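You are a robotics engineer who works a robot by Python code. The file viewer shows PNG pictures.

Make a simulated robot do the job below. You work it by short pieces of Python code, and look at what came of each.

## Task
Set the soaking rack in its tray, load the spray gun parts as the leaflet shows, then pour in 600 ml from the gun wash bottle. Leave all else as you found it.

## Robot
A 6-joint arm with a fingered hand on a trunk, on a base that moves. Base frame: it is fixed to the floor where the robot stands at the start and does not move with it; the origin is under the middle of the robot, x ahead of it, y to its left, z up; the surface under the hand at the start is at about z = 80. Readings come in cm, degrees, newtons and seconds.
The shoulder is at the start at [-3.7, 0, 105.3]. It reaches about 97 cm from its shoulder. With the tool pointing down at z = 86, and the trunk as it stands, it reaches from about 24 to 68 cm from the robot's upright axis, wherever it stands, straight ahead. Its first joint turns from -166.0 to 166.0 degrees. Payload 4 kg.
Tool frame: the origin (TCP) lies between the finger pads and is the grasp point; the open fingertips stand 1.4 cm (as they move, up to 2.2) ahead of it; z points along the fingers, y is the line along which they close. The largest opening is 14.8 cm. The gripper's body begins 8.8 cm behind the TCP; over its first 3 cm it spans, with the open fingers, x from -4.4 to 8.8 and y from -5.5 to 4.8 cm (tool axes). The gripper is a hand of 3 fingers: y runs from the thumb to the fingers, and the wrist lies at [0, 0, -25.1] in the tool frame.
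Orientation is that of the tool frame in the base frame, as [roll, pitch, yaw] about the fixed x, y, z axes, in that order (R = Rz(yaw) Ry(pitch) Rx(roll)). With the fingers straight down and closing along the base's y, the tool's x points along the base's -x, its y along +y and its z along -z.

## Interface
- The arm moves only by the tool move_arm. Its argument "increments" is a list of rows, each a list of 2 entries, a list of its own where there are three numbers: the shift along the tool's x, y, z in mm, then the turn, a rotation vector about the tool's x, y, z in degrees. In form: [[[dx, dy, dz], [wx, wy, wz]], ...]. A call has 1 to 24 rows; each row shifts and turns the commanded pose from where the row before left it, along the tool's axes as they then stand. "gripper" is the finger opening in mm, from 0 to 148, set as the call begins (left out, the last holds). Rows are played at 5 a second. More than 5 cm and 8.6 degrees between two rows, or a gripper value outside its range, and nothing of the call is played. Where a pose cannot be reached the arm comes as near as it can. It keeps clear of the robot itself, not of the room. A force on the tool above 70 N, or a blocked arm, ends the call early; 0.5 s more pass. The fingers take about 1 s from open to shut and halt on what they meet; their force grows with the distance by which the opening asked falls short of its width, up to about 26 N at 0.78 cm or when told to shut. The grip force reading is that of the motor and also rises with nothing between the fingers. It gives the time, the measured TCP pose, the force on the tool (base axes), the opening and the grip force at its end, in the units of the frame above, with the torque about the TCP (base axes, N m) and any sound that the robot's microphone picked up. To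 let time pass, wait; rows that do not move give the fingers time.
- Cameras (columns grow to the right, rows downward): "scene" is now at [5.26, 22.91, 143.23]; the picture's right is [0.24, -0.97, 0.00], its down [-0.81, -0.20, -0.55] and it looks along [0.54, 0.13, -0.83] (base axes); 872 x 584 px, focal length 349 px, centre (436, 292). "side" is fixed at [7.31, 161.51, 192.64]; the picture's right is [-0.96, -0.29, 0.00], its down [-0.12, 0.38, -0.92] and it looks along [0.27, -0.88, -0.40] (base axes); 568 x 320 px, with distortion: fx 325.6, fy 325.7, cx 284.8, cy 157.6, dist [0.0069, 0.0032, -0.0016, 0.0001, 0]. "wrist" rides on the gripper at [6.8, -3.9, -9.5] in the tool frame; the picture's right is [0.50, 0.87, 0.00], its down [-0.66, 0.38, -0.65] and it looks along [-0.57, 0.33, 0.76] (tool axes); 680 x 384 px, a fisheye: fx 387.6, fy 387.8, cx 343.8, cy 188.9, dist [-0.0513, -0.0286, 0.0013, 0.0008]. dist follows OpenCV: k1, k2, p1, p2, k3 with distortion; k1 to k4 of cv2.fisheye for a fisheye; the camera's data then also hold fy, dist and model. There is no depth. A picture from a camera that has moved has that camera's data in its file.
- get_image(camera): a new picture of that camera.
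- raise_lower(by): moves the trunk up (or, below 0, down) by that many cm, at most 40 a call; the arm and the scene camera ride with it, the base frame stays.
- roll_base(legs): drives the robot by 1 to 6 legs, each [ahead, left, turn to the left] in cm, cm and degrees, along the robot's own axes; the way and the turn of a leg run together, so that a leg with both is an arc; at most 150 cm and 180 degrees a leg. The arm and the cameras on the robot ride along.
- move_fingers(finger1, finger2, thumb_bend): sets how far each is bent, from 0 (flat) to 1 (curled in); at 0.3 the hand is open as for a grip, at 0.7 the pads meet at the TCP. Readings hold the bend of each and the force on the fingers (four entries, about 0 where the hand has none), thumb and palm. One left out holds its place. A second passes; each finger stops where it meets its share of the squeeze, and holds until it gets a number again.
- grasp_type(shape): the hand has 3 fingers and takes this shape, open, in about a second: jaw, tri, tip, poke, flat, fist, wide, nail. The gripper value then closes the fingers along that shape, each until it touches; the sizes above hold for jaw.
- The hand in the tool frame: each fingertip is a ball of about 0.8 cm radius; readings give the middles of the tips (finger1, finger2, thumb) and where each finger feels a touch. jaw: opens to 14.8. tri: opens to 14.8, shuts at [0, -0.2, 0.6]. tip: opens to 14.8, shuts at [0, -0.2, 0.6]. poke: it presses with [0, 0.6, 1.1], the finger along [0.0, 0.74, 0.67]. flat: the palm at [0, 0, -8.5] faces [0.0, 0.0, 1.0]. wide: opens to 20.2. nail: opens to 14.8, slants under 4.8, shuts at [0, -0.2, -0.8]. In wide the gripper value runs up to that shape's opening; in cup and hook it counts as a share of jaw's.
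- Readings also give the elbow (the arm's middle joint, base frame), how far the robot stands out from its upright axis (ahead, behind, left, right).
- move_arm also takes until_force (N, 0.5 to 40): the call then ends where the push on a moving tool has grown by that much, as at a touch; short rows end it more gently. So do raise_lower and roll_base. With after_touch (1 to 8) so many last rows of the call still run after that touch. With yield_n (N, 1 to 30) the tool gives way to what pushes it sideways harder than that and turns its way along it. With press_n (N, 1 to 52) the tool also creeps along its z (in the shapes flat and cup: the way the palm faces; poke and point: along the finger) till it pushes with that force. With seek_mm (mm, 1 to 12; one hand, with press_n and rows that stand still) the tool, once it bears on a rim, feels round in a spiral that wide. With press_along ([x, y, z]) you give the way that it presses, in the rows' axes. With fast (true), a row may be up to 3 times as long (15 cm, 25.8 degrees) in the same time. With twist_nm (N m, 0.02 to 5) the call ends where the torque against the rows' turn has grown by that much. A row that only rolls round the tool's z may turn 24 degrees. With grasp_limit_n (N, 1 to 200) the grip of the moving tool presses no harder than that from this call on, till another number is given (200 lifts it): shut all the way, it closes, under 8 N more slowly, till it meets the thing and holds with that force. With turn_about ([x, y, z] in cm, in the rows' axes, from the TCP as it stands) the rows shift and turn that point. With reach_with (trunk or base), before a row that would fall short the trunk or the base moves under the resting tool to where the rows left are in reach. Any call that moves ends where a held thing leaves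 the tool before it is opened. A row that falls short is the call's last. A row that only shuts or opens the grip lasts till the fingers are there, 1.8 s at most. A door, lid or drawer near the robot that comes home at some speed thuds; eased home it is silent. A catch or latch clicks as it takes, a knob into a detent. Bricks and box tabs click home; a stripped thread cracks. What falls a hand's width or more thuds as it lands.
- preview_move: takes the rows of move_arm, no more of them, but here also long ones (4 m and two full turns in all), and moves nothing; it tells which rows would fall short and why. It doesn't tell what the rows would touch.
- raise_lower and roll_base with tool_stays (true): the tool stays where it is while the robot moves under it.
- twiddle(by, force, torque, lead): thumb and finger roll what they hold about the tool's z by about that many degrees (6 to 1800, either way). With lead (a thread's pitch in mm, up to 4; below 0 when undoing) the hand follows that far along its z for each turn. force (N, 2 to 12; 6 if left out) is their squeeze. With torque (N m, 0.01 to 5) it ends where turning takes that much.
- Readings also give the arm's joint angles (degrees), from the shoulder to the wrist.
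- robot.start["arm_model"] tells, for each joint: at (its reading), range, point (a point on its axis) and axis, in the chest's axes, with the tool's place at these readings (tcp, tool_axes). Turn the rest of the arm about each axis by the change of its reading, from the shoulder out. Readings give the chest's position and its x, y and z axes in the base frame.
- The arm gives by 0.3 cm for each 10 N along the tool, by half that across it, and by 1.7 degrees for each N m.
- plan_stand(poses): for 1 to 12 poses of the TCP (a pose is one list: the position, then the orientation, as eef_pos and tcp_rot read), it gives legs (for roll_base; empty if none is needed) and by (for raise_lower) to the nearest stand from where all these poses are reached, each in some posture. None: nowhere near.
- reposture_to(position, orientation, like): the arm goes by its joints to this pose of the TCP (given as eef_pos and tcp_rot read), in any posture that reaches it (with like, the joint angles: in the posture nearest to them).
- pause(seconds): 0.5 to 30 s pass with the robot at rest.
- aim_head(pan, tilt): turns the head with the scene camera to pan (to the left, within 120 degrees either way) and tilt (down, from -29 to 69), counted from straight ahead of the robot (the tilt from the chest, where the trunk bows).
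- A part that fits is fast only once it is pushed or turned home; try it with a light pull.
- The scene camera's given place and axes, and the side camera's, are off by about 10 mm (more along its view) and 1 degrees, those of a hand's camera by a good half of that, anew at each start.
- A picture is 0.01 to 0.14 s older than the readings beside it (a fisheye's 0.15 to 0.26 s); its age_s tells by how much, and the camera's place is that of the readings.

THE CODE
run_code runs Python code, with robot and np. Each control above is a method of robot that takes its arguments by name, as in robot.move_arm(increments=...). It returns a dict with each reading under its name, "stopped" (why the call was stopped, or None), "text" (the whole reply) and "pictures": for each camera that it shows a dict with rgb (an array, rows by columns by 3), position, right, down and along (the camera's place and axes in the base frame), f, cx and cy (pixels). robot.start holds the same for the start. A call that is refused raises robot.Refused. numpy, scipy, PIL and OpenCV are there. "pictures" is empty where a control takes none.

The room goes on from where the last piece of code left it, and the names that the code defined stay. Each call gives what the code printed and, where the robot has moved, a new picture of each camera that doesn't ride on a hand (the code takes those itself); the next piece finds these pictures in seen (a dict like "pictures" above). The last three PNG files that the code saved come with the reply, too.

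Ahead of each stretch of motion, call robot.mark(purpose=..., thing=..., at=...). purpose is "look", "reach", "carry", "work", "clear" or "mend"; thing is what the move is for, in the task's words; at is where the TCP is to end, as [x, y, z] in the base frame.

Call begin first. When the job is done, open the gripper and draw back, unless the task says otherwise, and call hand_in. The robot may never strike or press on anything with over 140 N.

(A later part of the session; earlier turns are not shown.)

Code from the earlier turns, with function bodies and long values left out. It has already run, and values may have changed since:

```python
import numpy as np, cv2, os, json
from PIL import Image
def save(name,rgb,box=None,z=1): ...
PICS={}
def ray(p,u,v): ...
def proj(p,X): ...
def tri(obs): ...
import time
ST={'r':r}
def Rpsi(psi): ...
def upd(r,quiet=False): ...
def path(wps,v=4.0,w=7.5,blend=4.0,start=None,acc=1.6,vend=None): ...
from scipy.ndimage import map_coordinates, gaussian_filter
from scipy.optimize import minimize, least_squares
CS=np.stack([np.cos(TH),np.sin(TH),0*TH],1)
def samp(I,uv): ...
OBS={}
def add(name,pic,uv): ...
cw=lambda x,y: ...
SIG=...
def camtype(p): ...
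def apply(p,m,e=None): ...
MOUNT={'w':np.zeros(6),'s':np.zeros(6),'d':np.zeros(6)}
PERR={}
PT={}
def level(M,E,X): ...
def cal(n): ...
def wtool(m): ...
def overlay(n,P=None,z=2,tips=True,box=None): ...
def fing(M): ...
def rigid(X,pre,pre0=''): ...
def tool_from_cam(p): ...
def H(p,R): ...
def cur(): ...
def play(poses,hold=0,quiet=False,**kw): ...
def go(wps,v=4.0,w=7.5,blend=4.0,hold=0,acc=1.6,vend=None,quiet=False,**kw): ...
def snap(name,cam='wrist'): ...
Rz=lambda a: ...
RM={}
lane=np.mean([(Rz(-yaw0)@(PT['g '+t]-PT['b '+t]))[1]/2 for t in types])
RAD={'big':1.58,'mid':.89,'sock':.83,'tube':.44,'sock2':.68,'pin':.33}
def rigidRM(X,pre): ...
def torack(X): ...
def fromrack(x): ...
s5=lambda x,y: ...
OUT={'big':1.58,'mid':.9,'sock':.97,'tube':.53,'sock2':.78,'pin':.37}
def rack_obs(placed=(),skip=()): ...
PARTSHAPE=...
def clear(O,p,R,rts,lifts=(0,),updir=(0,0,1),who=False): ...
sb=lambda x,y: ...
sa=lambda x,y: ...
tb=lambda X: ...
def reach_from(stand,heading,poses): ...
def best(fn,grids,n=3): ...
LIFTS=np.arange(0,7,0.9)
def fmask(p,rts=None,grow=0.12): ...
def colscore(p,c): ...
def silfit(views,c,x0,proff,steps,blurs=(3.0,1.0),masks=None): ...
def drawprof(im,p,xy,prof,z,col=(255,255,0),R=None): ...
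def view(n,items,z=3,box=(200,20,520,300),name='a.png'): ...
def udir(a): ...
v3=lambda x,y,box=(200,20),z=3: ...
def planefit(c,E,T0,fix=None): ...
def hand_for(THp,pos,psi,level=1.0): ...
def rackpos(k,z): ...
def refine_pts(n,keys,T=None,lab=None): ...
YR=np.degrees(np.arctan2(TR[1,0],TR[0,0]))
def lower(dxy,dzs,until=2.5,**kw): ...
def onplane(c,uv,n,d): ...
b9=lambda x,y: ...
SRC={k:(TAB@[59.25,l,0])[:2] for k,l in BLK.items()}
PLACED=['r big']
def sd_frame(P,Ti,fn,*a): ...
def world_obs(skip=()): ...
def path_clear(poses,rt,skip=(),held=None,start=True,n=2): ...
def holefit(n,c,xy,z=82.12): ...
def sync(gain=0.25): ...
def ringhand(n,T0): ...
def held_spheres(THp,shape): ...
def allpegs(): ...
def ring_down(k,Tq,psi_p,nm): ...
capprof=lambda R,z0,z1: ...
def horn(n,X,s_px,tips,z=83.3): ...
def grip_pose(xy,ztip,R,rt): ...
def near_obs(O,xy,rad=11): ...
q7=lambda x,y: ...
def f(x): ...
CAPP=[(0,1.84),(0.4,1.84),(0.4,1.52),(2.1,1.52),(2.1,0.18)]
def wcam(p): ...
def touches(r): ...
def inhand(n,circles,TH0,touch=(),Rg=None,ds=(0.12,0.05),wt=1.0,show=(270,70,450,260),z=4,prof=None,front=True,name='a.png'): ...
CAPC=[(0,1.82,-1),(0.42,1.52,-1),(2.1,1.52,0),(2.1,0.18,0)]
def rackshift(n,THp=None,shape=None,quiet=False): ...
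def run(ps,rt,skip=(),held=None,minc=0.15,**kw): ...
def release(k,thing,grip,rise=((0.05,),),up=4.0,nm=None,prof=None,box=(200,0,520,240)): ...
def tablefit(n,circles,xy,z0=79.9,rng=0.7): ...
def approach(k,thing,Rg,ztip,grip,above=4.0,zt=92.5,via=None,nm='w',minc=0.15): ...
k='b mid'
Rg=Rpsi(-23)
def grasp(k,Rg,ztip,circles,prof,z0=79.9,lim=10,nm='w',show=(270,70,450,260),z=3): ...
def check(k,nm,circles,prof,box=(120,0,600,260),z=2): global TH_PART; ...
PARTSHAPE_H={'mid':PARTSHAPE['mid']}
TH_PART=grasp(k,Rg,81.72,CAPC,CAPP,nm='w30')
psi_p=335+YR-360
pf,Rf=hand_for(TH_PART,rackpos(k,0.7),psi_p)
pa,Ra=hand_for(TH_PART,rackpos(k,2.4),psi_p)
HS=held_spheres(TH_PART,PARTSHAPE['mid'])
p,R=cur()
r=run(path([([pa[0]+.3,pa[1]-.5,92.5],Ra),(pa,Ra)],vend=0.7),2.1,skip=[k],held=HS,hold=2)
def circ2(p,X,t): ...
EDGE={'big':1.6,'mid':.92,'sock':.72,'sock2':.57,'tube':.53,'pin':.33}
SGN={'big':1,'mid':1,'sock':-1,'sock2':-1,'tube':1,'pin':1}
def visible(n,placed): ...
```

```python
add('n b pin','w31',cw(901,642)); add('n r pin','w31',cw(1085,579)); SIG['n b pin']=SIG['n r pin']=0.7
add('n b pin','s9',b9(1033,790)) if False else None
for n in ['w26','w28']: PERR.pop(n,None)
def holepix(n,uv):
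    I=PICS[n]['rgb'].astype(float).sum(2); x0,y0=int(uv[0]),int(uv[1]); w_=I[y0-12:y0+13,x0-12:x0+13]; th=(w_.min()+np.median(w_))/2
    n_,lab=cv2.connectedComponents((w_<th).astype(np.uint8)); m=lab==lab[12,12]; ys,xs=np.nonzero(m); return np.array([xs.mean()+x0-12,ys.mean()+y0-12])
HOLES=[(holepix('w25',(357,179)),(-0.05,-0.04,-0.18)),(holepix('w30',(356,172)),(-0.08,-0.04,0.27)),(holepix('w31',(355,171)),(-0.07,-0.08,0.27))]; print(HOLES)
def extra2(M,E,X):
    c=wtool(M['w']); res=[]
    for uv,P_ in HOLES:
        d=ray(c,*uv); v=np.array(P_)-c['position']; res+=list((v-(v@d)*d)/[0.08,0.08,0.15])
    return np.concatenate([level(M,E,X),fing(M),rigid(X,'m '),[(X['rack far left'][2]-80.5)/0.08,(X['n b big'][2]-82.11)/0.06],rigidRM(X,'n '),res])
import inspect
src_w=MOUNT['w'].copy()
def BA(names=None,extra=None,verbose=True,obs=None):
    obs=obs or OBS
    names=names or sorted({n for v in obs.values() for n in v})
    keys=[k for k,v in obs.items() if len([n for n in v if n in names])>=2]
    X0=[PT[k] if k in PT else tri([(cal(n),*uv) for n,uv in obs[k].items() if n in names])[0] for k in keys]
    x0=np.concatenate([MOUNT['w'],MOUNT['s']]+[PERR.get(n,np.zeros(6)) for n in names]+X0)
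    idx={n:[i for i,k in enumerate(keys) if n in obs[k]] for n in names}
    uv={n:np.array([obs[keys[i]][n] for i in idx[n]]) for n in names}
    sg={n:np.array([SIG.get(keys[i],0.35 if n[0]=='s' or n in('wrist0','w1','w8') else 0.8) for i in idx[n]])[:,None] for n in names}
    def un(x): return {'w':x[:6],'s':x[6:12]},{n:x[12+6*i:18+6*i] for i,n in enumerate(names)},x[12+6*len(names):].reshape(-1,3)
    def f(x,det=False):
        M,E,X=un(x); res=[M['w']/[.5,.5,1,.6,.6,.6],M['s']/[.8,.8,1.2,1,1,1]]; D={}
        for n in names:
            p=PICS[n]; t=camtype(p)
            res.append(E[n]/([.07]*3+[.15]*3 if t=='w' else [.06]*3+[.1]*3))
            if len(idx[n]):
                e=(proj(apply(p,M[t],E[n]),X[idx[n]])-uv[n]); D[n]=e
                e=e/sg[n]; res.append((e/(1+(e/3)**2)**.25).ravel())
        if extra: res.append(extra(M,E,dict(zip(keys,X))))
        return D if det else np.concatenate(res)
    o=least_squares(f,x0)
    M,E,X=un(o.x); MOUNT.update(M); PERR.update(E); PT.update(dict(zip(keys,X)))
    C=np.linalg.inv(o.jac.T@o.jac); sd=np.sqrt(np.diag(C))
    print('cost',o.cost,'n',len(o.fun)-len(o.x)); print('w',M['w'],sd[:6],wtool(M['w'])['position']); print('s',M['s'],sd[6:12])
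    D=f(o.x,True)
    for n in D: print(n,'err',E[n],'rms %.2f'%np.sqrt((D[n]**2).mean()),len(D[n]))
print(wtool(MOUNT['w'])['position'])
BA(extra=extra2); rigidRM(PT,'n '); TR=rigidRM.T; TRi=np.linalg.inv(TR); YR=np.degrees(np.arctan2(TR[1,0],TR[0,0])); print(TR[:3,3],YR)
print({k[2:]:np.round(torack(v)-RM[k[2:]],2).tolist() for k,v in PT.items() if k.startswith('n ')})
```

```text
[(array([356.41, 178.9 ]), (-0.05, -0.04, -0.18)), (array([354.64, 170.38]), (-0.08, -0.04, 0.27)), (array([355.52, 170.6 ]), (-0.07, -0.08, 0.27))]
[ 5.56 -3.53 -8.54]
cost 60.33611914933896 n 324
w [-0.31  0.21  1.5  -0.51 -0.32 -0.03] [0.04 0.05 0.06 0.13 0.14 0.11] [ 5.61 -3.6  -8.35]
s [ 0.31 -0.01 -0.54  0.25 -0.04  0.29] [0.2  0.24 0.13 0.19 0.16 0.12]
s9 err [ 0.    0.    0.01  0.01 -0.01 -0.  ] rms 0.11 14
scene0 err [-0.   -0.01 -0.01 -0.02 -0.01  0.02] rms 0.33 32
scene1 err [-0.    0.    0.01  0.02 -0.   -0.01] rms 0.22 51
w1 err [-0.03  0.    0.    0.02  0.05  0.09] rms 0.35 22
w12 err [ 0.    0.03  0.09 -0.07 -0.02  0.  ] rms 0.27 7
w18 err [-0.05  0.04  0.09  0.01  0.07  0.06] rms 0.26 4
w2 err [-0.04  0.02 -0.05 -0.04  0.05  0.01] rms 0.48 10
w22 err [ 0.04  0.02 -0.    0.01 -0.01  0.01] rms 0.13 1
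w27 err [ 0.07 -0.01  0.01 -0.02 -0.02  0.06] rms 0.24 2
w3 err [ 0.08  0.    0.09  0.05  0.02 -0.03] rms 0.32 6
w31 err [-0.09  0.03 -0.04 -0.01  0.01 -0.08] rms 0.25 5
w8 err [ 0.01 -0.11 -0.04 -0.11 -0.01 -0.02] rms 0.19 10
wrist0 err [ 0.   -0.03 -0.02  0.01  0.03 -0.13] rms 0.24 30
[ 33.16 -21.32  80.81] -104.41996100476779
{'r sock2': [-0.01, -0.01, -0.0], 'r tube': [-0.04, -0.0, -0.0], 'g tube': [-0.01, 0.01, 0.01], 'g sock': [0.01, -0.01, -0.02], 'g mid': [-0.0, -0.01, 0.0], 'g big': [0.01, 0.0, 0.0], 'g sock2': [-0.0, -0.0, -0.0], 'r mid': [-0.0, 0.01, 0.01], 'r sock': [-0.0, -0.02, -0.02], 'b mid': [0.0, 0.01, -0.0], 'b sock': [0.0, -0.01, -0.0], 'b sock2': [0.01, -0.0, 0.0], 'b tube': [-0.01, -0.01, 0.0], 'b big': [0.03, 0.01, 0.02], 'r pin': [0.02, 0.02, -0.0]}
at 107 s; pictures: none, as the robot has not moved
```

```python
PERR.pop('w31')
def recheck(k,nm,circles):
    global TH_PART
    W=PICS[nm]; t=k.split()[1]; TH_PART=inhand(nm,circles,TH_PART,touches(ST['r']),1,show=None)
    e=rackshift(nm,TH_PART,PARTSHAPE_H[t]); Tq=H(W['raw'][0]+e,W['raw'][1])@TH_PART
    print('part at',torack(Tq[:3,3]),'target',RM[k],'axis',np.round(Tq[:3,2],3).tolist()); return Tq
Tq=recheck(k,'w31',CAPC)
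def insert(k,Tq,zs,until=2.5,corr=(0,0)):
    sync(); d=rackpos(k,0)-Tq[:3,3]+TR[:3,:3]@[corr[0],corr[1],0]; h=torack(Tq[:3,3])[2]; z0=cur()[0][2]
    r=lower(d,[h-x for x in zs if x<h],until=until)
    zb=h-(z0-cur()[0][2]); print('part bottom now %.2f'%zb); return zb
zb=insert(k,Tq,(2.0,1.75,1.55,1.35,1.15,0.95,0.75,0.55))
if zb<0.9:
    r=release(k,'blue air cap',32); r=None
    PLACED.append(k); W=snap('w32'); rackshift('w32'); view('w32',[(rackpos(k,0),CAPP,(255,0,255),np.eye(3))]+allpegs(),box=(200,0,520,200),z=2)
    O=near_obs(rack_obs(PLACED,skip=['r mid']),RM['r mid'],8); TH0=H([0,0,2.25],np.diag([1,-1,-1.]))
    print([(a,clear(O,*hand_for(TH0,[RM['r mid'][0],0,0.55],a),2.35,LIFTS)) for a in (18,22,26,92,96,100,138,142,146,212,216,220,258,262,266,332,336,340)])
```

```text
in hand: origin [-0.1 -0.1  2.3] axis [-0.032, 0.069, -0.997] changed 0.1 deg score 8.04 touch r [1.45, 1.32, 1.51]
rack shift [-0.11  0.01 -0.07 -0.01] score 18.6 ['r mid', 'g sock', 'g tube', 'b tube', 'r sock2', 'b sock2', 'r pin', 'b pin']
part at [-4.43 -5.77  2.12] target [-4.29 -5.81  1.4 ] axis [-0.013, -0.064, 0.998]
t 109.3 p [28.74, -15.69, 83.86] psi -129.2 zax [0.008, -0.01, -1.0] F [-0.9, 0.3, 0.0] T [-0.01, -0.02, -0.03] w 2.51 g 10.5 ff [9.8, 8.8, 0.0]   ['touch: [[1.18, 0.67, 0.58], [-1.35, 0.78, 0.5], [0.03, -1.5, 0.6]]', "joints allow a turn about the tool's z of: [120.0, -220.0]"]
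part bottom now 0.55
t 111.7 p [28.66, -15.63, 87.96] psi -129.2 zax [0.008, -0.01, -1.0] F [0.1, -0.1, -0.3] T [0.02, 0.0, 0.02] w 3.06 g 0.0 ff [0.0, 0.0, 0.0]   ["joints allow a turn about the tool's z of: [120.0, -220.0]"]
rack shift [ 0.01 -0.18  0.1  -0.01] score 24.0 ['r mid', 'g sock', 'b sock', 'g tube', 'r tube', 'b tube', 'r sock2', 'b sock2', 'r pin', 'b pin']
[(18, 0.24), (22, 0.35), (26, 0.32), (92, -0.1), (96, -0.06), (100, 0.01), (138, 0.06), (142, -0.03), (146, -0.09), (212, 0.25), (216, 0.4), (220, 0.29), (258, 0.06), (262, -0.03), (266, -0.09), (332, -0.1), (336, -0.06), (340, 0.01)]
at 112 s; pictures: scene, side, a.png
```

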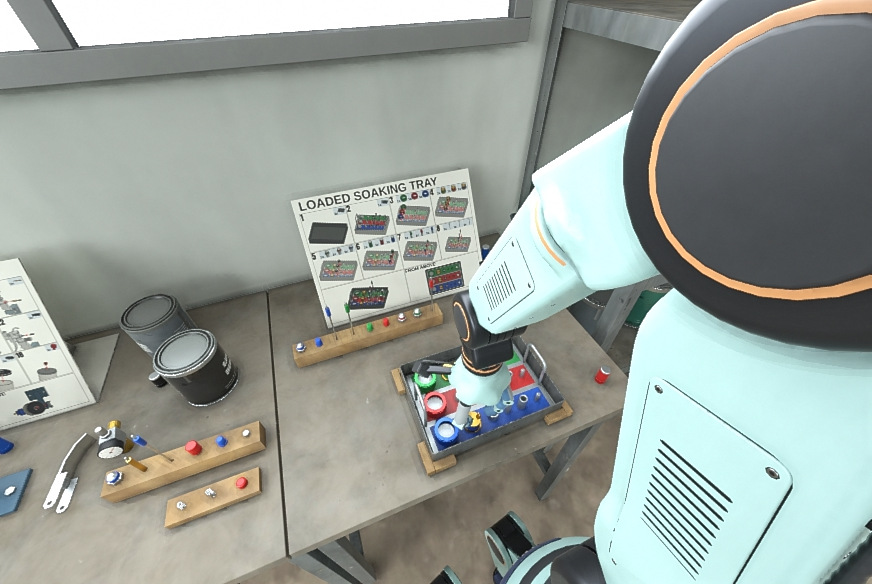

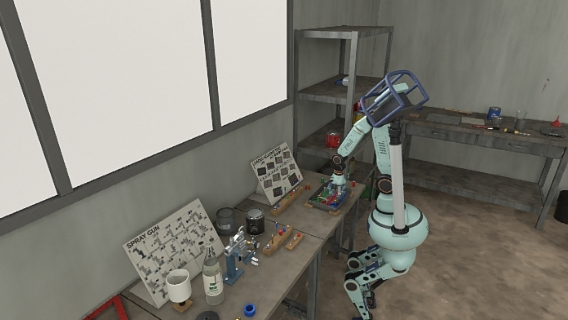

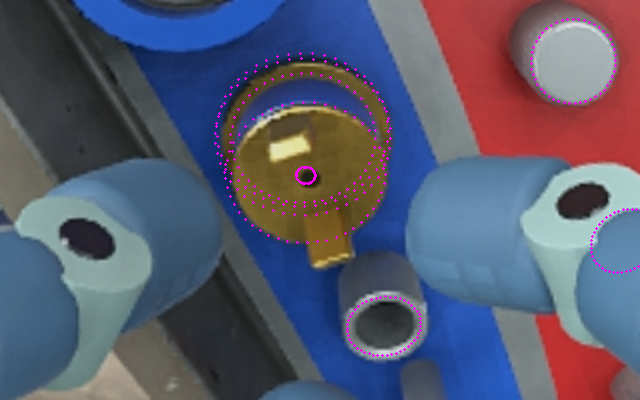

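```python
k='r mid'; Rg=Rpsi(-72)
W=approach(k,'red air cap',Rg,81.72,41,nm='w33',zt=92)
SRC[k]=tablefit('w33',CAPC,SRC[k])
view('w33',[(np.array([*SRC[k],79.9]),CAPP,(255,0,255),np.eye(3))],z=2,box=(200,0,680,384))
```

```text
rows 14 clear [(1.2, 'src r tube 1', 'f1'), (1.69, 'src r tube 0', 'f1')]
t 114.9 p [51.23, -31.7, 86.36] psi -72.3 zax [0.001, 0.003, -1.0] F [0.7, 0.0, 0.3] T [0.0, 0.0, 0.0] w 4.05 g 0.0 ff [0.0, 0.1, 0.1]   ['mean force: [0.1, 0.57, -0.38]', "joints allow a turn about the tool's z of: [180.0, -150.0]"]
[ 0.11  0.1  -0.07] [24.6, 31.5, 0.0, 90.1, 6.0, 49.3, -16.0]
found at [ 50.82 -31.34] moved [-0.33  0.31] score 6.6
at 115 s; pictures: scene, side, a.png
```

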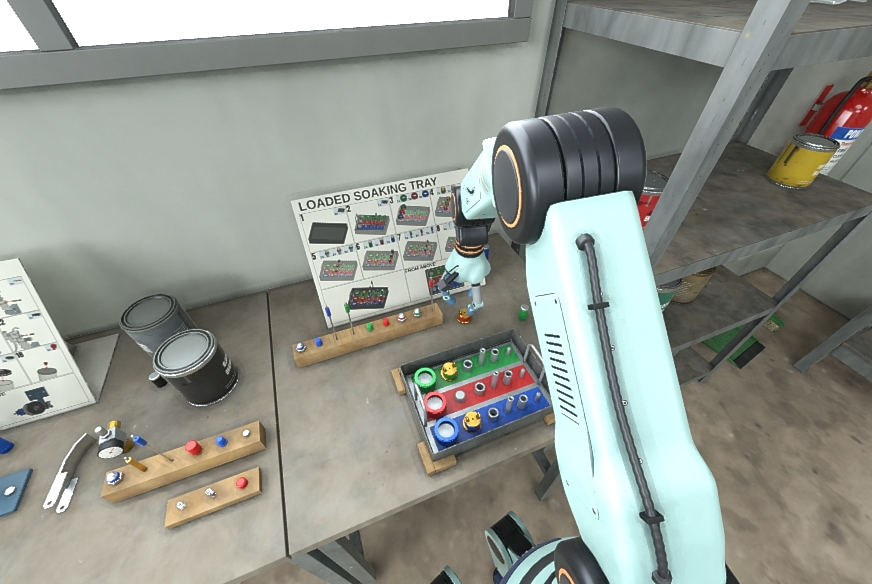

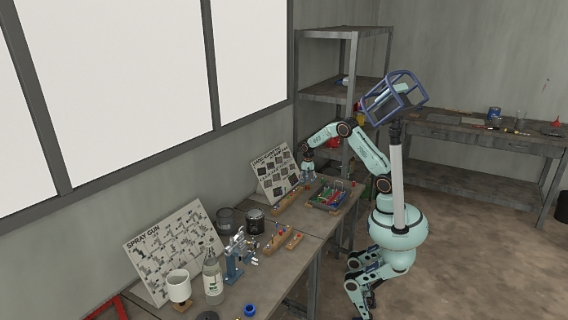

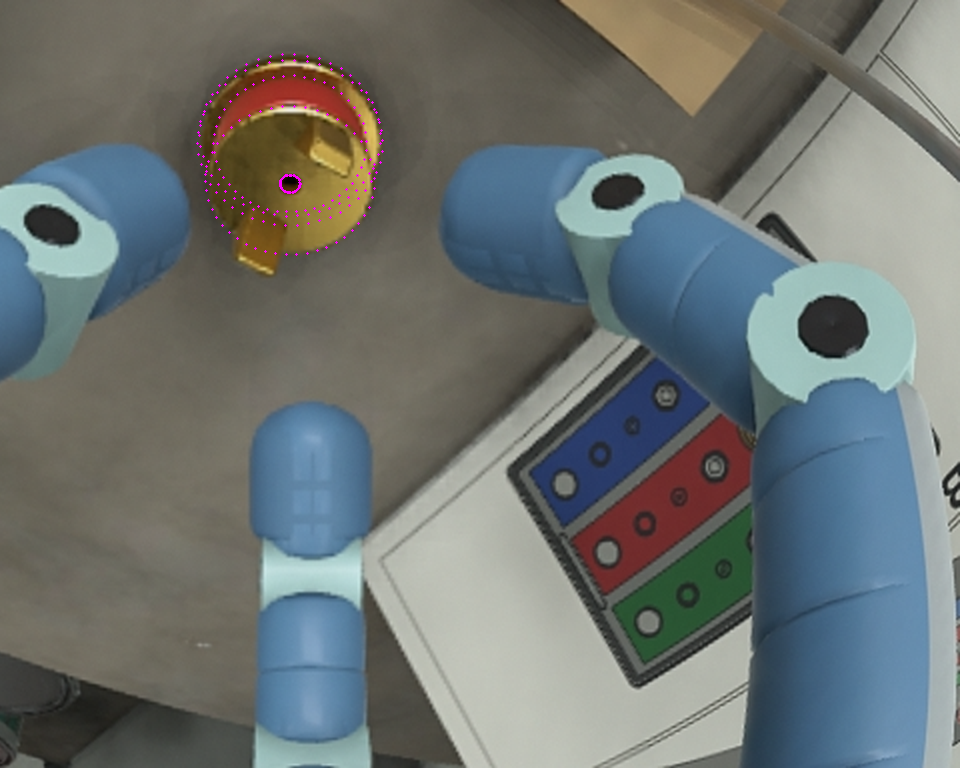

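```python
TH_PART=grasp(k,Rg,81.68,CAPC,CAPP,nm='w34',show=None)
assert 2.2<ST['r']['width']<2.9
psi_p=23+YR
pf,Rf=hand_for(TH_PART,rackpos(k,0.55),psi_p); pa,Ra=hand_for(TH_PART,rackpos(k,2.4),psi_p)
robot.mark(purpose='carry',thing='red air cap',at=pf.tolist())
HS=held_spheres(TH_PART,PARTSHAPE['mid']); p,R=cur()
r=run(path([(p+[-1.2,-0.6,9],R),([pa[0]+.3,pa[1]-.3,91.5],Ra),(pa,Ra)],vend=0.7,blend=3.5),2.1,skip=[k],held=HS,hold=2)
Tq=check(k,'w35',CAPC,CAPP)
```

```text
t 116.2 p [50.67, -31.46, 82.41] psi -72.3 zax [0.001, 0.003, -1.0] F [-0.6, -0.4, 0.5] T [-0.01, 0.0, 0.02] w 4.05 g 0.1 ff [0.0, 0.0, 0.1]   ["joints allow a turn about the tool's z of: [190.0, -150.0]"]
t 118.1 p [50.67, -31.46, 82.42] psi -72.3 zax [0.001, 0.003, -1.0] F [-0.2, -0.2, 0.6] T [-0.02, 0.0, -0.01] w 2.5 g 7.4 ff [6.3, 6.5, 0.0]   ['mean force: [-0.05, 0.0, 0.25]', 'touch: [[1.17, 0.8, 0.62], [-1.35, 0.7, 0.63], [-0.09, -1.39, 0.55]]', "joints allow a turn about the tool's z of: [190.0, -150.0]"]
expected [-0.    0.    2.28]
in hand: origin [-0.09  0.07  2.27] axis [-0.006, 0.018, -1.0] changed 1.1 deg score 6.80 touch r [1.45, 1.38, 1.49]
rows 13 clear [(0.73, 'table', 'held'), (1.25, 'block', 'f1')]
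t 121.2 p [34.07, -17.06, 85.71] psi -81.4 zax [0.013, -0.011, -1.0] F [-0.2, 0.5, -1.1] T [-0.01, 0.01, 0.01] w 2.49 g 10.1 ff [9.0, 9.0, 0.1]   ['mean force: [0.18, 0.22, -0.74]', 'touch: [[1.19, 0.75, 0.62], [-1.35, 0.78, 0.53], [0.04, -1.44, 0.61]]', "joints allow a turn about the tool's z of: [170.0, -170.0]"]
in hand: origin [-0.32  0.21  2.43] axis [0.054, -0.004, -0.999] changed 3.6 deg score 7.55 touch r [1.51, 1.27, 1.67]
rack shift [ 0.04 -0.23 -0.1   0.03] score 12.1 ['g sock', 'r sock', 'g tube', 'r tube', 'r sock2', 'r pin']
part at [-3.82  0.05  2.39] target [-4.29  0.    1.4 ] axis [0.003, 0.064, 0.998]
at 121 s; pictures: scene, side, a.png
```

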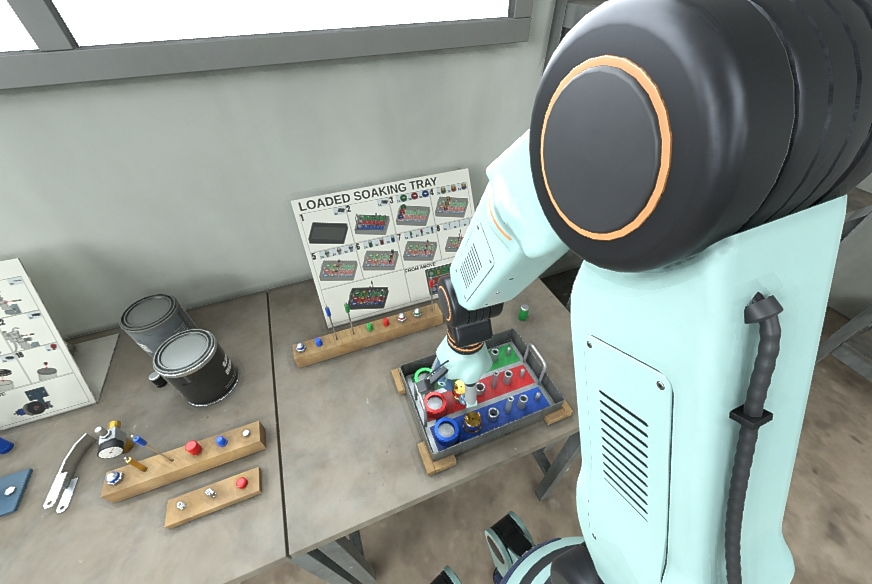

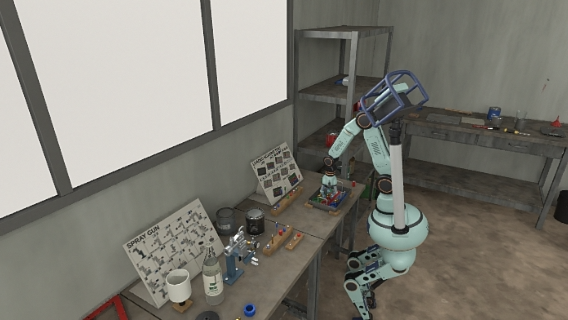

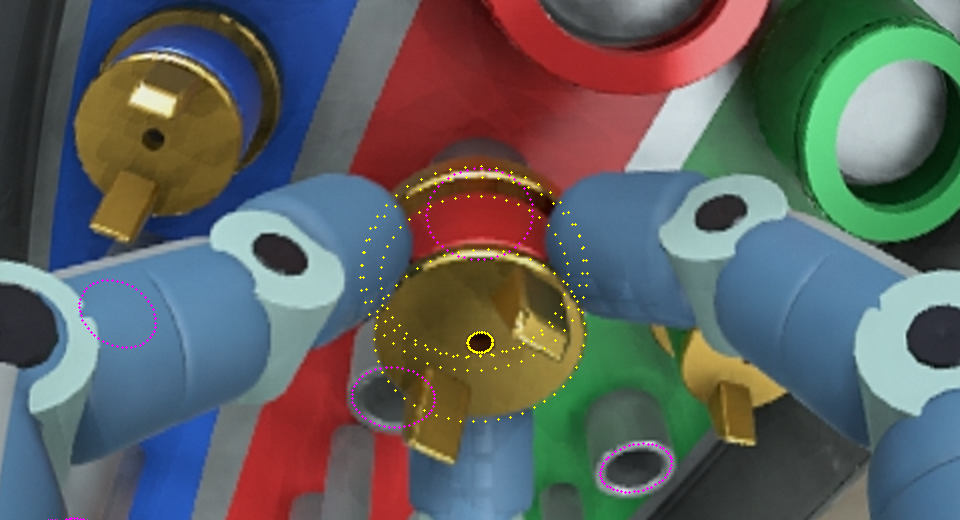

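```python
print(holepix('w34',(359,171)),holepix('w35',(360,171)))
a=np.array(Image.fromarray(PICS['w34']['rgb']).crop((290,70,430,240)).resize((560,680),Image.LANCZOS)); b=np.array(Image.fromarray(PICS['w35']['rgb']).crop((290,70,430,240)).resize((560,680),Image.LANCZOS))
Image.fromarray(np.hstack([a,b])).save('a.png')
TH_PART=inhand('w34',CAPC,H([0,0,2.28],np.diag([1,-1,-1.])),touches(ST['r']),1,wt=3,show=None)
Tq=H(PICS['w35']['raw'][0]+PERR['w35'][:3],PICS['w35']['raw'][1])@TH_PART; print(torack(Tq[:3,3]))
```

```text
[358.6  171.12] [359.62 170.75]
in hand: origin [-0.09  0.06  2.24] axis [-0.001, 0.013, -1.0] changed 0.8 deg score 6.76 touch r [1.45, 1.44, 1.53]
[-4.07 -0.08  2.57]
at 121 s; pictures: a.png
```

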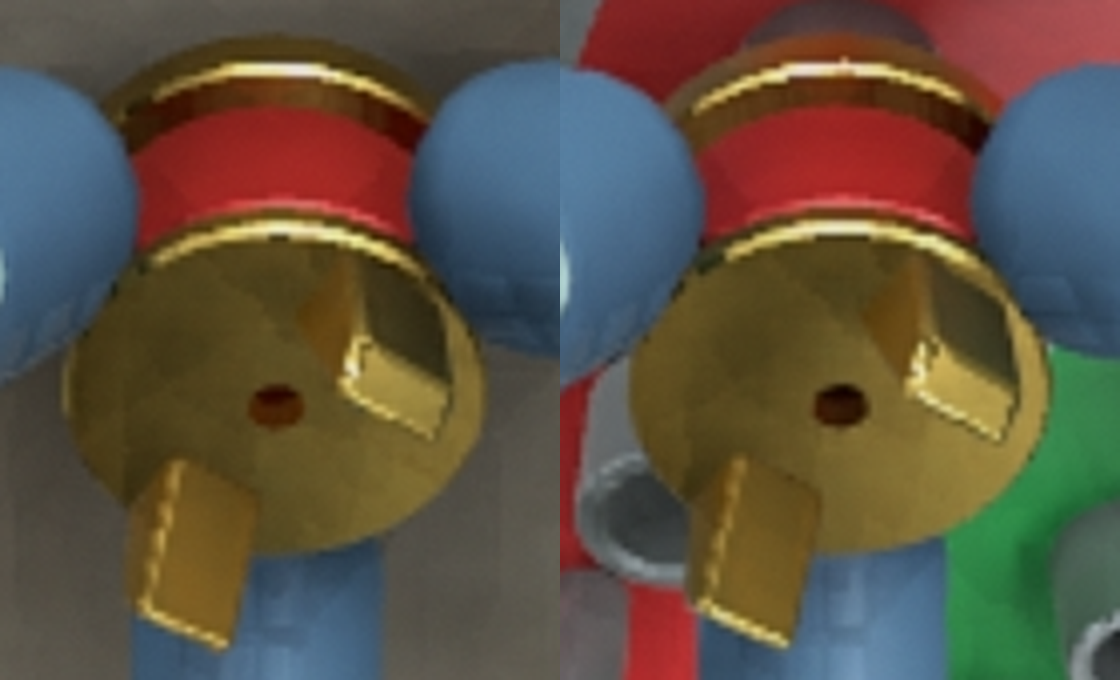

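```python
zb=insert(k,Tq,(2.1,1.8,1.55,1.35,1.15,0.95,0.75,0.55))
if zb<0.9:
    r=release(k,'red air cap',32)
    PLACED.append(k); W=snap('w36'); rackshift('w36'); view('w36',[(rackpos(k,0),CAPP,(255,0,255),np.eye(3))]+allpegs(),box=(200,0,520,200),z=2)
def gallery(L,size=300,rad=2.5,cols=4,name='b.png'):
    ims=[]
    for n,X in L:
        p_=cal(n); X=np.array(X,float); d=X-p_['position']; dist=np.linalg.norm(d); d/=dist; rt=np.cross(d,[0,0,1.]); rt/=np.linalg.norm(rt); dn=np.cross(d,rt)
        g=np.linspace(-rad,rad,size); Q=X+g[None,:,None]*rt+g[:,None,None]*dn; uv=proj(p_,Q.reshape(-1,3)).reshape(size,size,2).astype(np.float32)
        ims.append(cv2.remap(p_['rgb'],uv[...,0],uv[...,1],cv2.INTER_CUBIC))
    while len(ims)%cols: ims.append(ims[0]*0)
    Image.fromarray(np.vstack([np.hstack(ims[i:i+cols]) for i in range(0,len(ims),cols)])).save(name)
X3=lambda k,z:[*SRC[k],z]
gallery([('w1',X3('b sock',84.5)),('w6',X3('g sock',84.5)),('w18',X3('r sock',84.5)),('w26',X3('r sock',84.5)),('w3',X3('b sock2',84.5)),('w4',X3('b sock2',84.5)),('w26',X3('r sock2',84.5)),('w26',X3('g sock2',84.5))])
```

```text
t 123.2 p [34.15, -16.89, 84.21] psi -81.5 zax [0.01, -0.012, -1.0] F [-0.8, -2.7, -2.0] T [-0.07, 0.05, -0.01] w 2.5 g 10.0 ff [7.9, 10.1, 0.0] STOP stopped in row 8: the force on the tool changed by as much as was asked; the commanded pose now lies on the row's line, as far along as the tool got ['touch: [[1.22, 0.93, 0.57], [-1.39, 0.68, 0.61], [0.07, -1.27, 0.5]]', "joints allow a turn about the tool's z of: [170.0, -170.0]", "stopped in row 8: the force on the tool changed by as much as was asked; the commanded pose now lies on the row's line, as far along as the tool got"]
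part bottom now 1.02
at 123 s; pictures: scene, side, b.png
```

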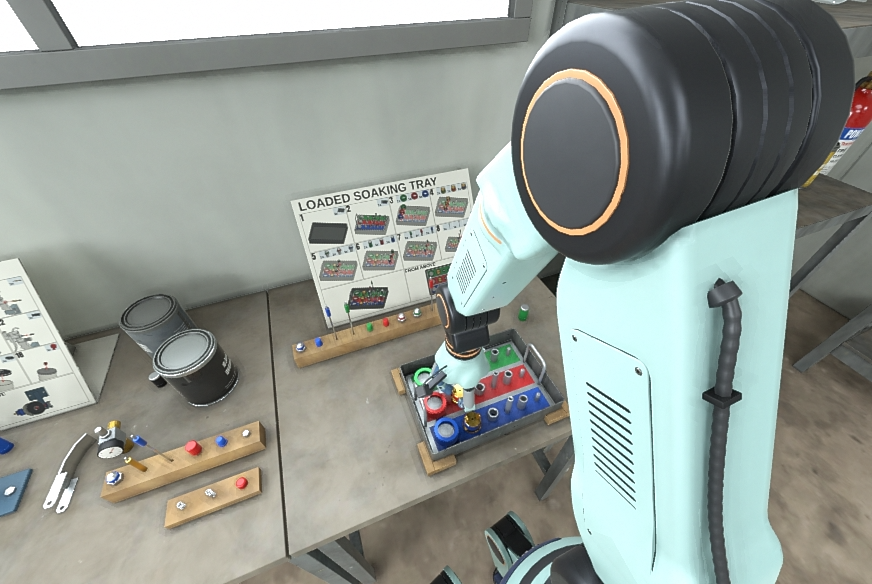

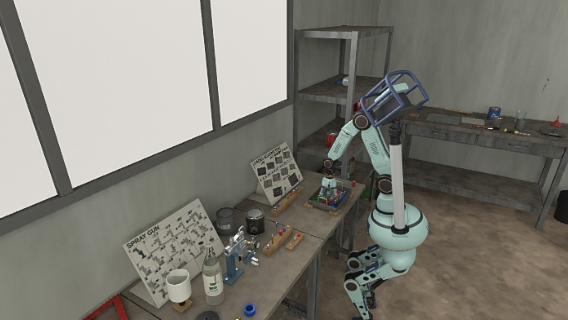

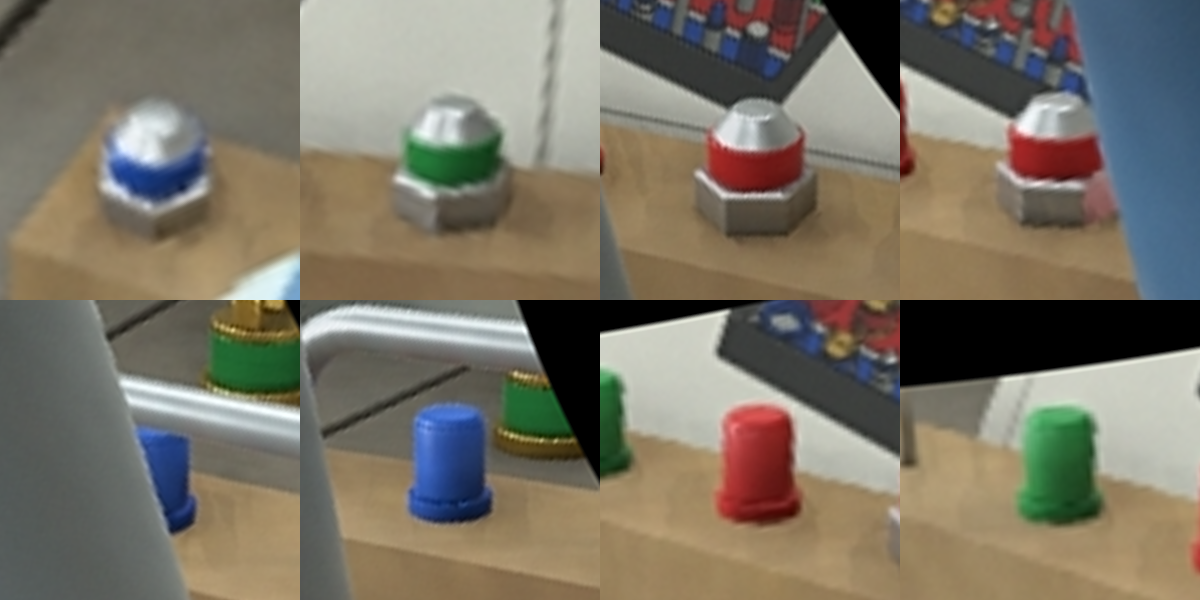

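```python
r=lower([-0.04,-0.14],[0.05,0.2,0.35,0.5],until=4,hold=1)
if not r['stopped']:
    r=release(k,'red air cap',32)
    PLACED.append(k); W=snap('w36'); rackshift('w36'); view('w36',[(rackpos(k,0),CAPP,(255,0,255),np.eye(3))]+allpegs(),box=(120,0,600,260),z=2)
```

```text
t 124.4 p [34.12, -17.0, 83.6] psi -81.5 zax [0.011, -0.01, -1.0] F [-0.5, -0.2, -0.5] T [0.01, 0.0, 0.02] w 2.5 g 10.1 ff [8.8, 8.9, 0.1]   ['touch: [[1.23, 0.9, 0.61], [-1.43, 0.76, 0.57], [0.14, -1.36, 0.49]]', "joints allow a turn about the tool's z of: [170.0, -170.0]"]
t 126.7 p [34.24, -16.98, 87.59] psi -81.5 zax [0.013, -0.011, -1.0] F [0.2, -0.4, -0.3] T [-0.01, 0.03, 0.01] w 3.12 g 0.1 ff [0.1, 0.0, 0.1]   ["joints allow a turn about the tool's z of: [160.0, -170.0]"]
rack shift [ 0.09 -0.34 -0.26 -0.11] score 19.1 ['g sock', 'r sock', 'g tube', 'r tube', 'b tube', 'r sock2', 'b sock2', 'r pin', 'b pin']
at 127 s; pictures: scene, side, a.png
```

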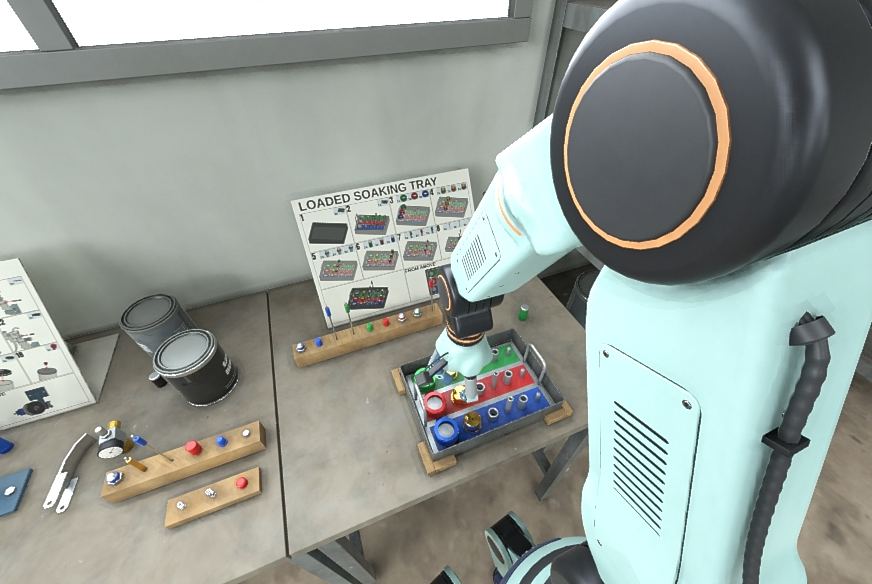

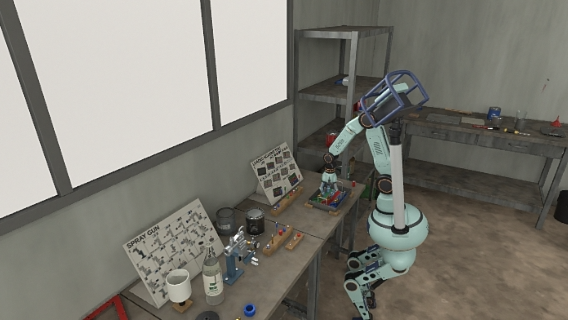

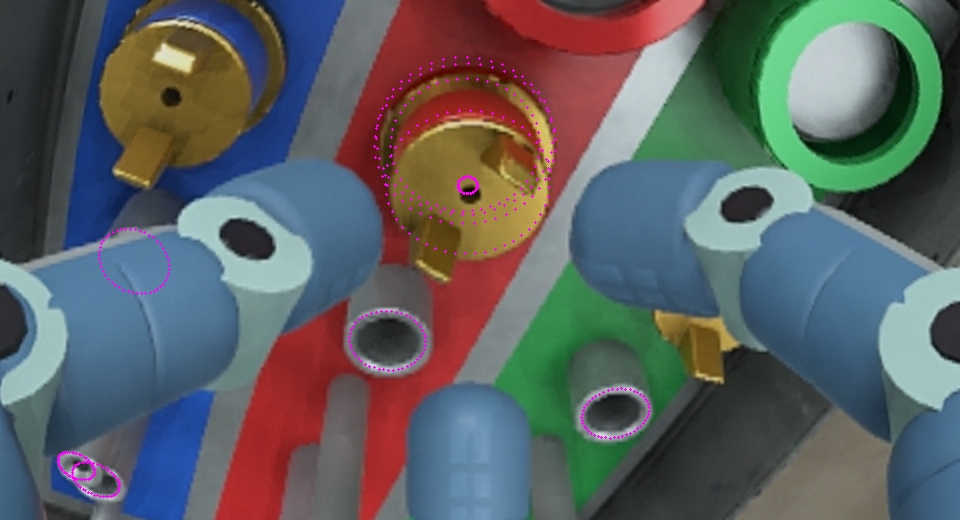

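```python
DIM={'hw':2.45,'sock_in':.675,'sock':.97,'sock2_in':.535,'sock2':.78,'tube':.55,'pin':.4,'z0':0.0}
def edge_samples(cam_r,placed,D):
    X=[];N=[];G=[]
    def addp(P,n,g): X.append(P); N.append(np.broadcast_to(n,P.shape)); G.extend([g]*len(P))
    us=np.arange(-12,11.6,0.5)
    for vc in (-lane,0,lane):
        for s_ in (-1,1): addp(np.stack([us,0*us+vc+s_*D['hw'],0*us+D['z0']],1),np.array([0,1.,0]),'lane')
    C2=CS[::2]
    for k,v in RM.items():
        t=k.split()[1]
        if t in('big','mid'): continue
        if t=='pin' and k in placed: continue
        b=np.array([v[0],v[1],0]); w=b-cam_r; w[2]=0; dist=np.linalg.norm(w); w/=dist; s_=np.array([-w[1],w[0],0]); R_=D[t]
        if t+'_in' in D and k not in placed: addp(v+D[t+'_in']*C2,C2,t+'_in')
        if k not in placed: m=C2@w>0.1; addp(v-[0,0,.03]+R_*C2[m],C2[m],t)
        m=C2@w<-0.3; addp(b+[0,0,D['z0']]+R_*C2[m],C2[m],t)
        if dist>R_*1.5:
            a=np.arcsin(R_/dist)
            for sg in (-1,1):
                n=sg*s_*np.cos(a)-w*np.sin(a); zs=np.arange(.2,v[2]-.1,.3); addp(b+R_*n+np.outer(zs,[0,0,1]),n,t)
    return np.concatenate(X),np.concatenate(N),np.array(G)
def rack_edges(n,placed,THp=None,shape=None,D=DIM):
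    p=cal(n); cam=torack(p['position']); X,N,G=edge_samples(cam,placed,D)
    O=rack_obs(placed); O.pop('plate'); vis=np.ones(len(X),bool); d=cam-X; L=np.linalg.norm(d,axis=1); d/=L[:,None]
    ss=np.arange(0.35,9,0.3); Q=(X[:,None]+N[:,None]*0.06+d[:,None]*ss[None,:,None]).reshape(-1,3)
    for k,o in O.items():
        if k in RM and k.split()[1] not in ('big','mid'): o=(o[0],o[1],o[2],D[k.split()[1]]-.03,*o[4:])
        vis&=~(o[0](Q,*o[1:]).reshape(len(X),-1)<(0.0 if k in RM else 0.12)).any(1)
    m=1-fmask(p,grow=.15)
    if THp is not None:
        T=H(*p['raw'])@THp
        for R_,z0,z1 in shape:
            q=proj(p,np.concatenate([([0,0,z]+(R_+.15)*CS)@T[:3,:3].T+T[:3,3] for z in (z0,z1)]))
            if np.abs(q).max()<4000: cv2.fillConvexPoly(m,cv2.convexHull(np.round(q).astype(np.int32)),0)
    Xw=X@TR[:3,:3].T+TR[:3,3]; uv=proj(p,Xw); dd=Xw-p['position']
    vis&=(uv[:,0]>6)&(uv[:,0]<673)&(uv[:,1]>6)&(uv[:,1]<377)&(dd@p['along']>0.5*np.linalg.norm(dd,axis=1))
    vis&=samp(m.astype(float),uv)>0.99
    I=gaussian_filter(np.sqrt(p['rgb'].astype(float))*16,(0.7,0.7,0))
    return p,cam,vis,I
def edge_score(p,I,X,N,x,d):
    c0=p['raw'][0]; Xw=X@TR[:3,:3].T+TR[:3,3]; Nw=N@TR[:3,:3].T
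    Xs=c0+(Xw-c0)@Rz(x[3]*2).T-x[:3]; a=proj(p,Xs); b=proj(p,Xs+Nw*0.05)-a; b/=np.linalg.norm(b,axis=1)[:,None]+1e-9
    g=np.sqrt(sum((samp(I[...,i],a+d*b)-samp(I[...,i],a-d*b))**2 for i in range(3)))
    return np.sqrt(g+4)-2
def rackshift(n,THp=None,shape=None,placed=None,quiet=False,draw=None,D=DIM):
    PERR.pop(n,None); placed=PLACED if placed is None else placed
    p,cam,vis,I=rack_edges(n,placed,THp,shape,D); X,N,G=edge_samples(cam,placed,D); X,N,G=X[vis],N[vis],G[vis]
    f=lambda x,d:-edge_score(p,I,X,N,x,d).sum()/30+4*((x[:2]-PRIOR[:2])**2).sum()+10*x[2]**2+6*x[3]**2
    x=np.array([*PRIOR[:2],0,0])
    for d,st in ((4,.12),(2,.05),(1.1,.03)): o=minimize(f,x,args=(d,),method='Nelder-Mead',options={'initial_simplex':np.vstack([x,x+np.eye(4)*st]),'xatol':3e-3,'fatol':2e-3}); x=o.x
    if not quiet: print(n,'rack shift',x,'mean score %.1f'%edge_score(p,I,X,N,x,1.1).mean(),'n',len(X))
    PERR[n]=np.array([*x[:3],0,0,-x[3]*2]); rackshift.last=(X,x)
    if draw:
        im=np.array(overlay(n,{},tips=False)); 
        for q in np.round((proj(cal(n),X@TR[:3,:3].T+TR[:3,3])+.5)*2-.5).astype(int): cv2.circle(im,tuple(int(a) for a in q),1,(255,255,0),-1)
        Image.fromarray(im).save(draw)
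    return x[:3]
PRIOR=np.zeros(2)
RINGS=['r big','g big','b big']
CAL=[('w12',[],True),('w18',RINGS[:1],True),('w22',RINGS[:2],True),('w27',RINGS+['g mid'],False),('w31',RINGS+['g mid','b mid'],False),('w32',RINGS+['g mid','b mid'],False),('w35',PLACED,False),('w36',PLACED,False)]
for it in range(2):
    dat=[]
    for n,pl,_ in CAL:
        rackshift(n,placed=pl,quiet=(it==0)); e=PERR.pop(n); p,cam,vis,I=rack_edges(n,pl); dat.append((p,cam,vis,I,pl,np.array([*e[:3],-e[5]/2])))
    for key in ['hw','sock_in','sock','sock2_in','sock2','tube','pin']:
        sc=[]; vals=DIM[key]+np.arange(-.1,.101,.02)
        for v in vals:
            D={**DIM,key:v}; tot=0
            for p,cam,vis,I,pl,x in dat:
                X,N,G=edge_samples(cam,pl,D)
                if len(X)!=len(vis): continue
                m=vis&(G==('lane' if key=='hw' else key))
                if m.sum()>1: tot+=edge_score(p,I,X[m],N[m],x,1.3).sum()
            sc.append(tot)
        DIM[key]=round(float(vals[np.argmax(sc)]),3)
    print(DIM)
rackshift('w36',draw='a.png')
```

```text
{'hw': 2.41, 'sock_in': 0.675, 'sock': 0.97, 'sock2_in': 0.535, 'sock2': 0.82, 'tube': 0.57, 'pin': 0.44, 'z0': 0.0}
w12 rack shift [-0.01  0.05  0.11 -0.01] mean score 5.6 n 516
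w18 rack shift [-0.07  0.03  0.07  0.  ] mean score 5.7 n 60
w22 rack shift [ 0.05  0.09  0.03 -0.06] mean score 5.8 n 57
w27 rack shift [ 0.06 -0.01  0.05  0.03] mean score 5.4 n 114
w31 rack shift [-0.12  0.03 -0.05  0.01] mean score 5.2 n 374
w32 rack shift [ 0.01 -0.15  0.11 -0.01] mean score 5.5 n 424
w35 rack shift [-0.02 -0.08 -0.02 -0.02] mean score 4.8 n 340
w36 rack shift [ 0.08 -0.21 -0.19 -0.06] mean score 5.3 n 415
{'hw': 2.41, 'sock_in': 0.675, 'sock': 0.97, 'sock2_in': 0.535, 'sock2': 0.82, 'tube': 0.57, 'pin': 0.44, 'z0': 0.0}
w36 rack shift [ 0.08 -0.21 -0.19 -0.06] mean score 5.3 n 415
at 127 s; pictures: a.png
```

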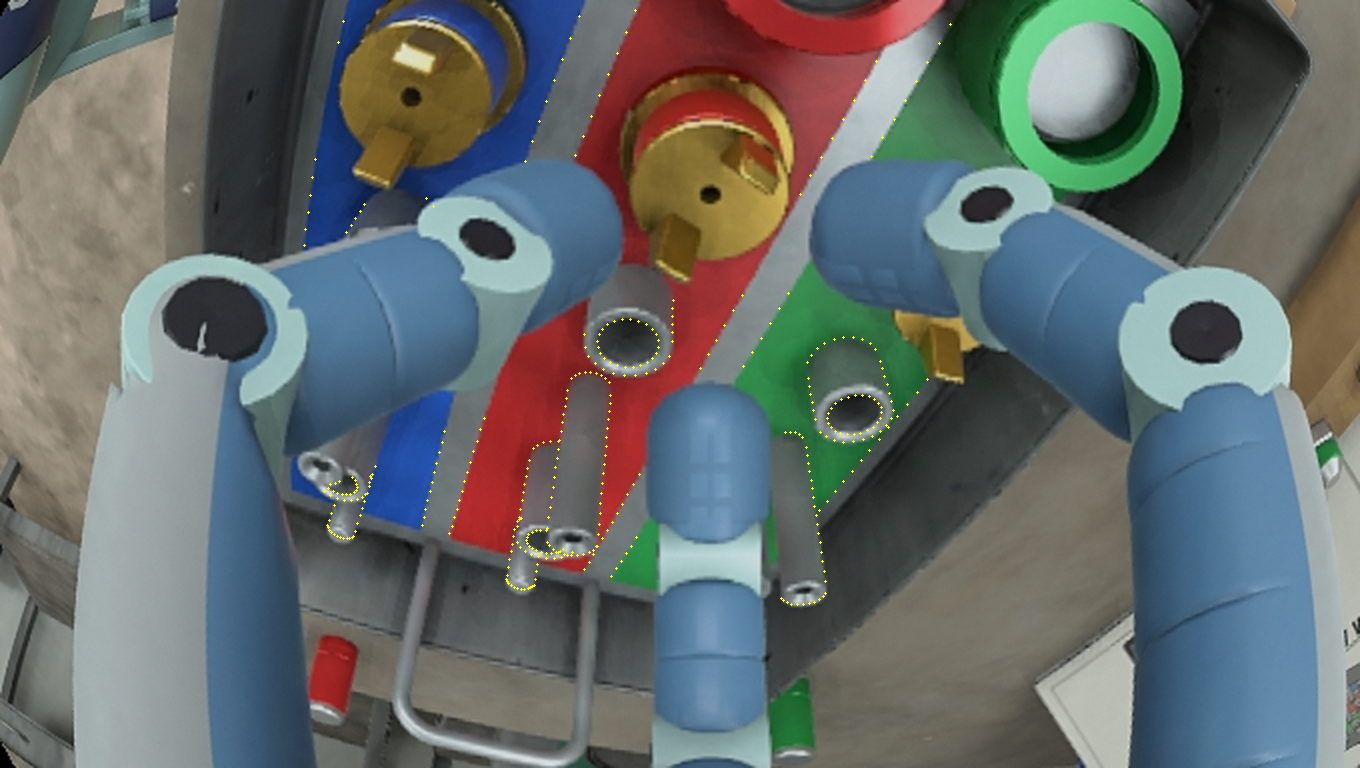

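```python
OUT.update({'sock':.97,'sock2':.82,'tube':.57,'pin':.44})
for n in ['w6','w4','w5']: PICS[n]['raw']=tool_from_cam(PICS[n])
gallery([('wrist0',X3('b tube',92.5)),('wrist0',X3('g tube',92.5)),('w8',X3('r tube',92.5)),('w8',X3('b tube',92.5)),('scene0',X3('b tube',92.5)),('scene0',X3('g tube',92.5)),('s9',X3('r tube',92.5)),('s28',X3('g tube',92.5))],name='a.png',rad=3)
gallery([('wrist0',X3('b tube',84)),('wrist0',X3('g tube',84)),('w8',X3('r tube',84)),('w6',X3('r tube',84)),('w26',X3('g tube',84)),('w2',X3('b tube',84)),('wrist0',X3('r tube',84)),('w3',X3('b tube',84))],name='b.png',rad=3)
```

```text
at 127 s; pictures: a.png, b.png
```

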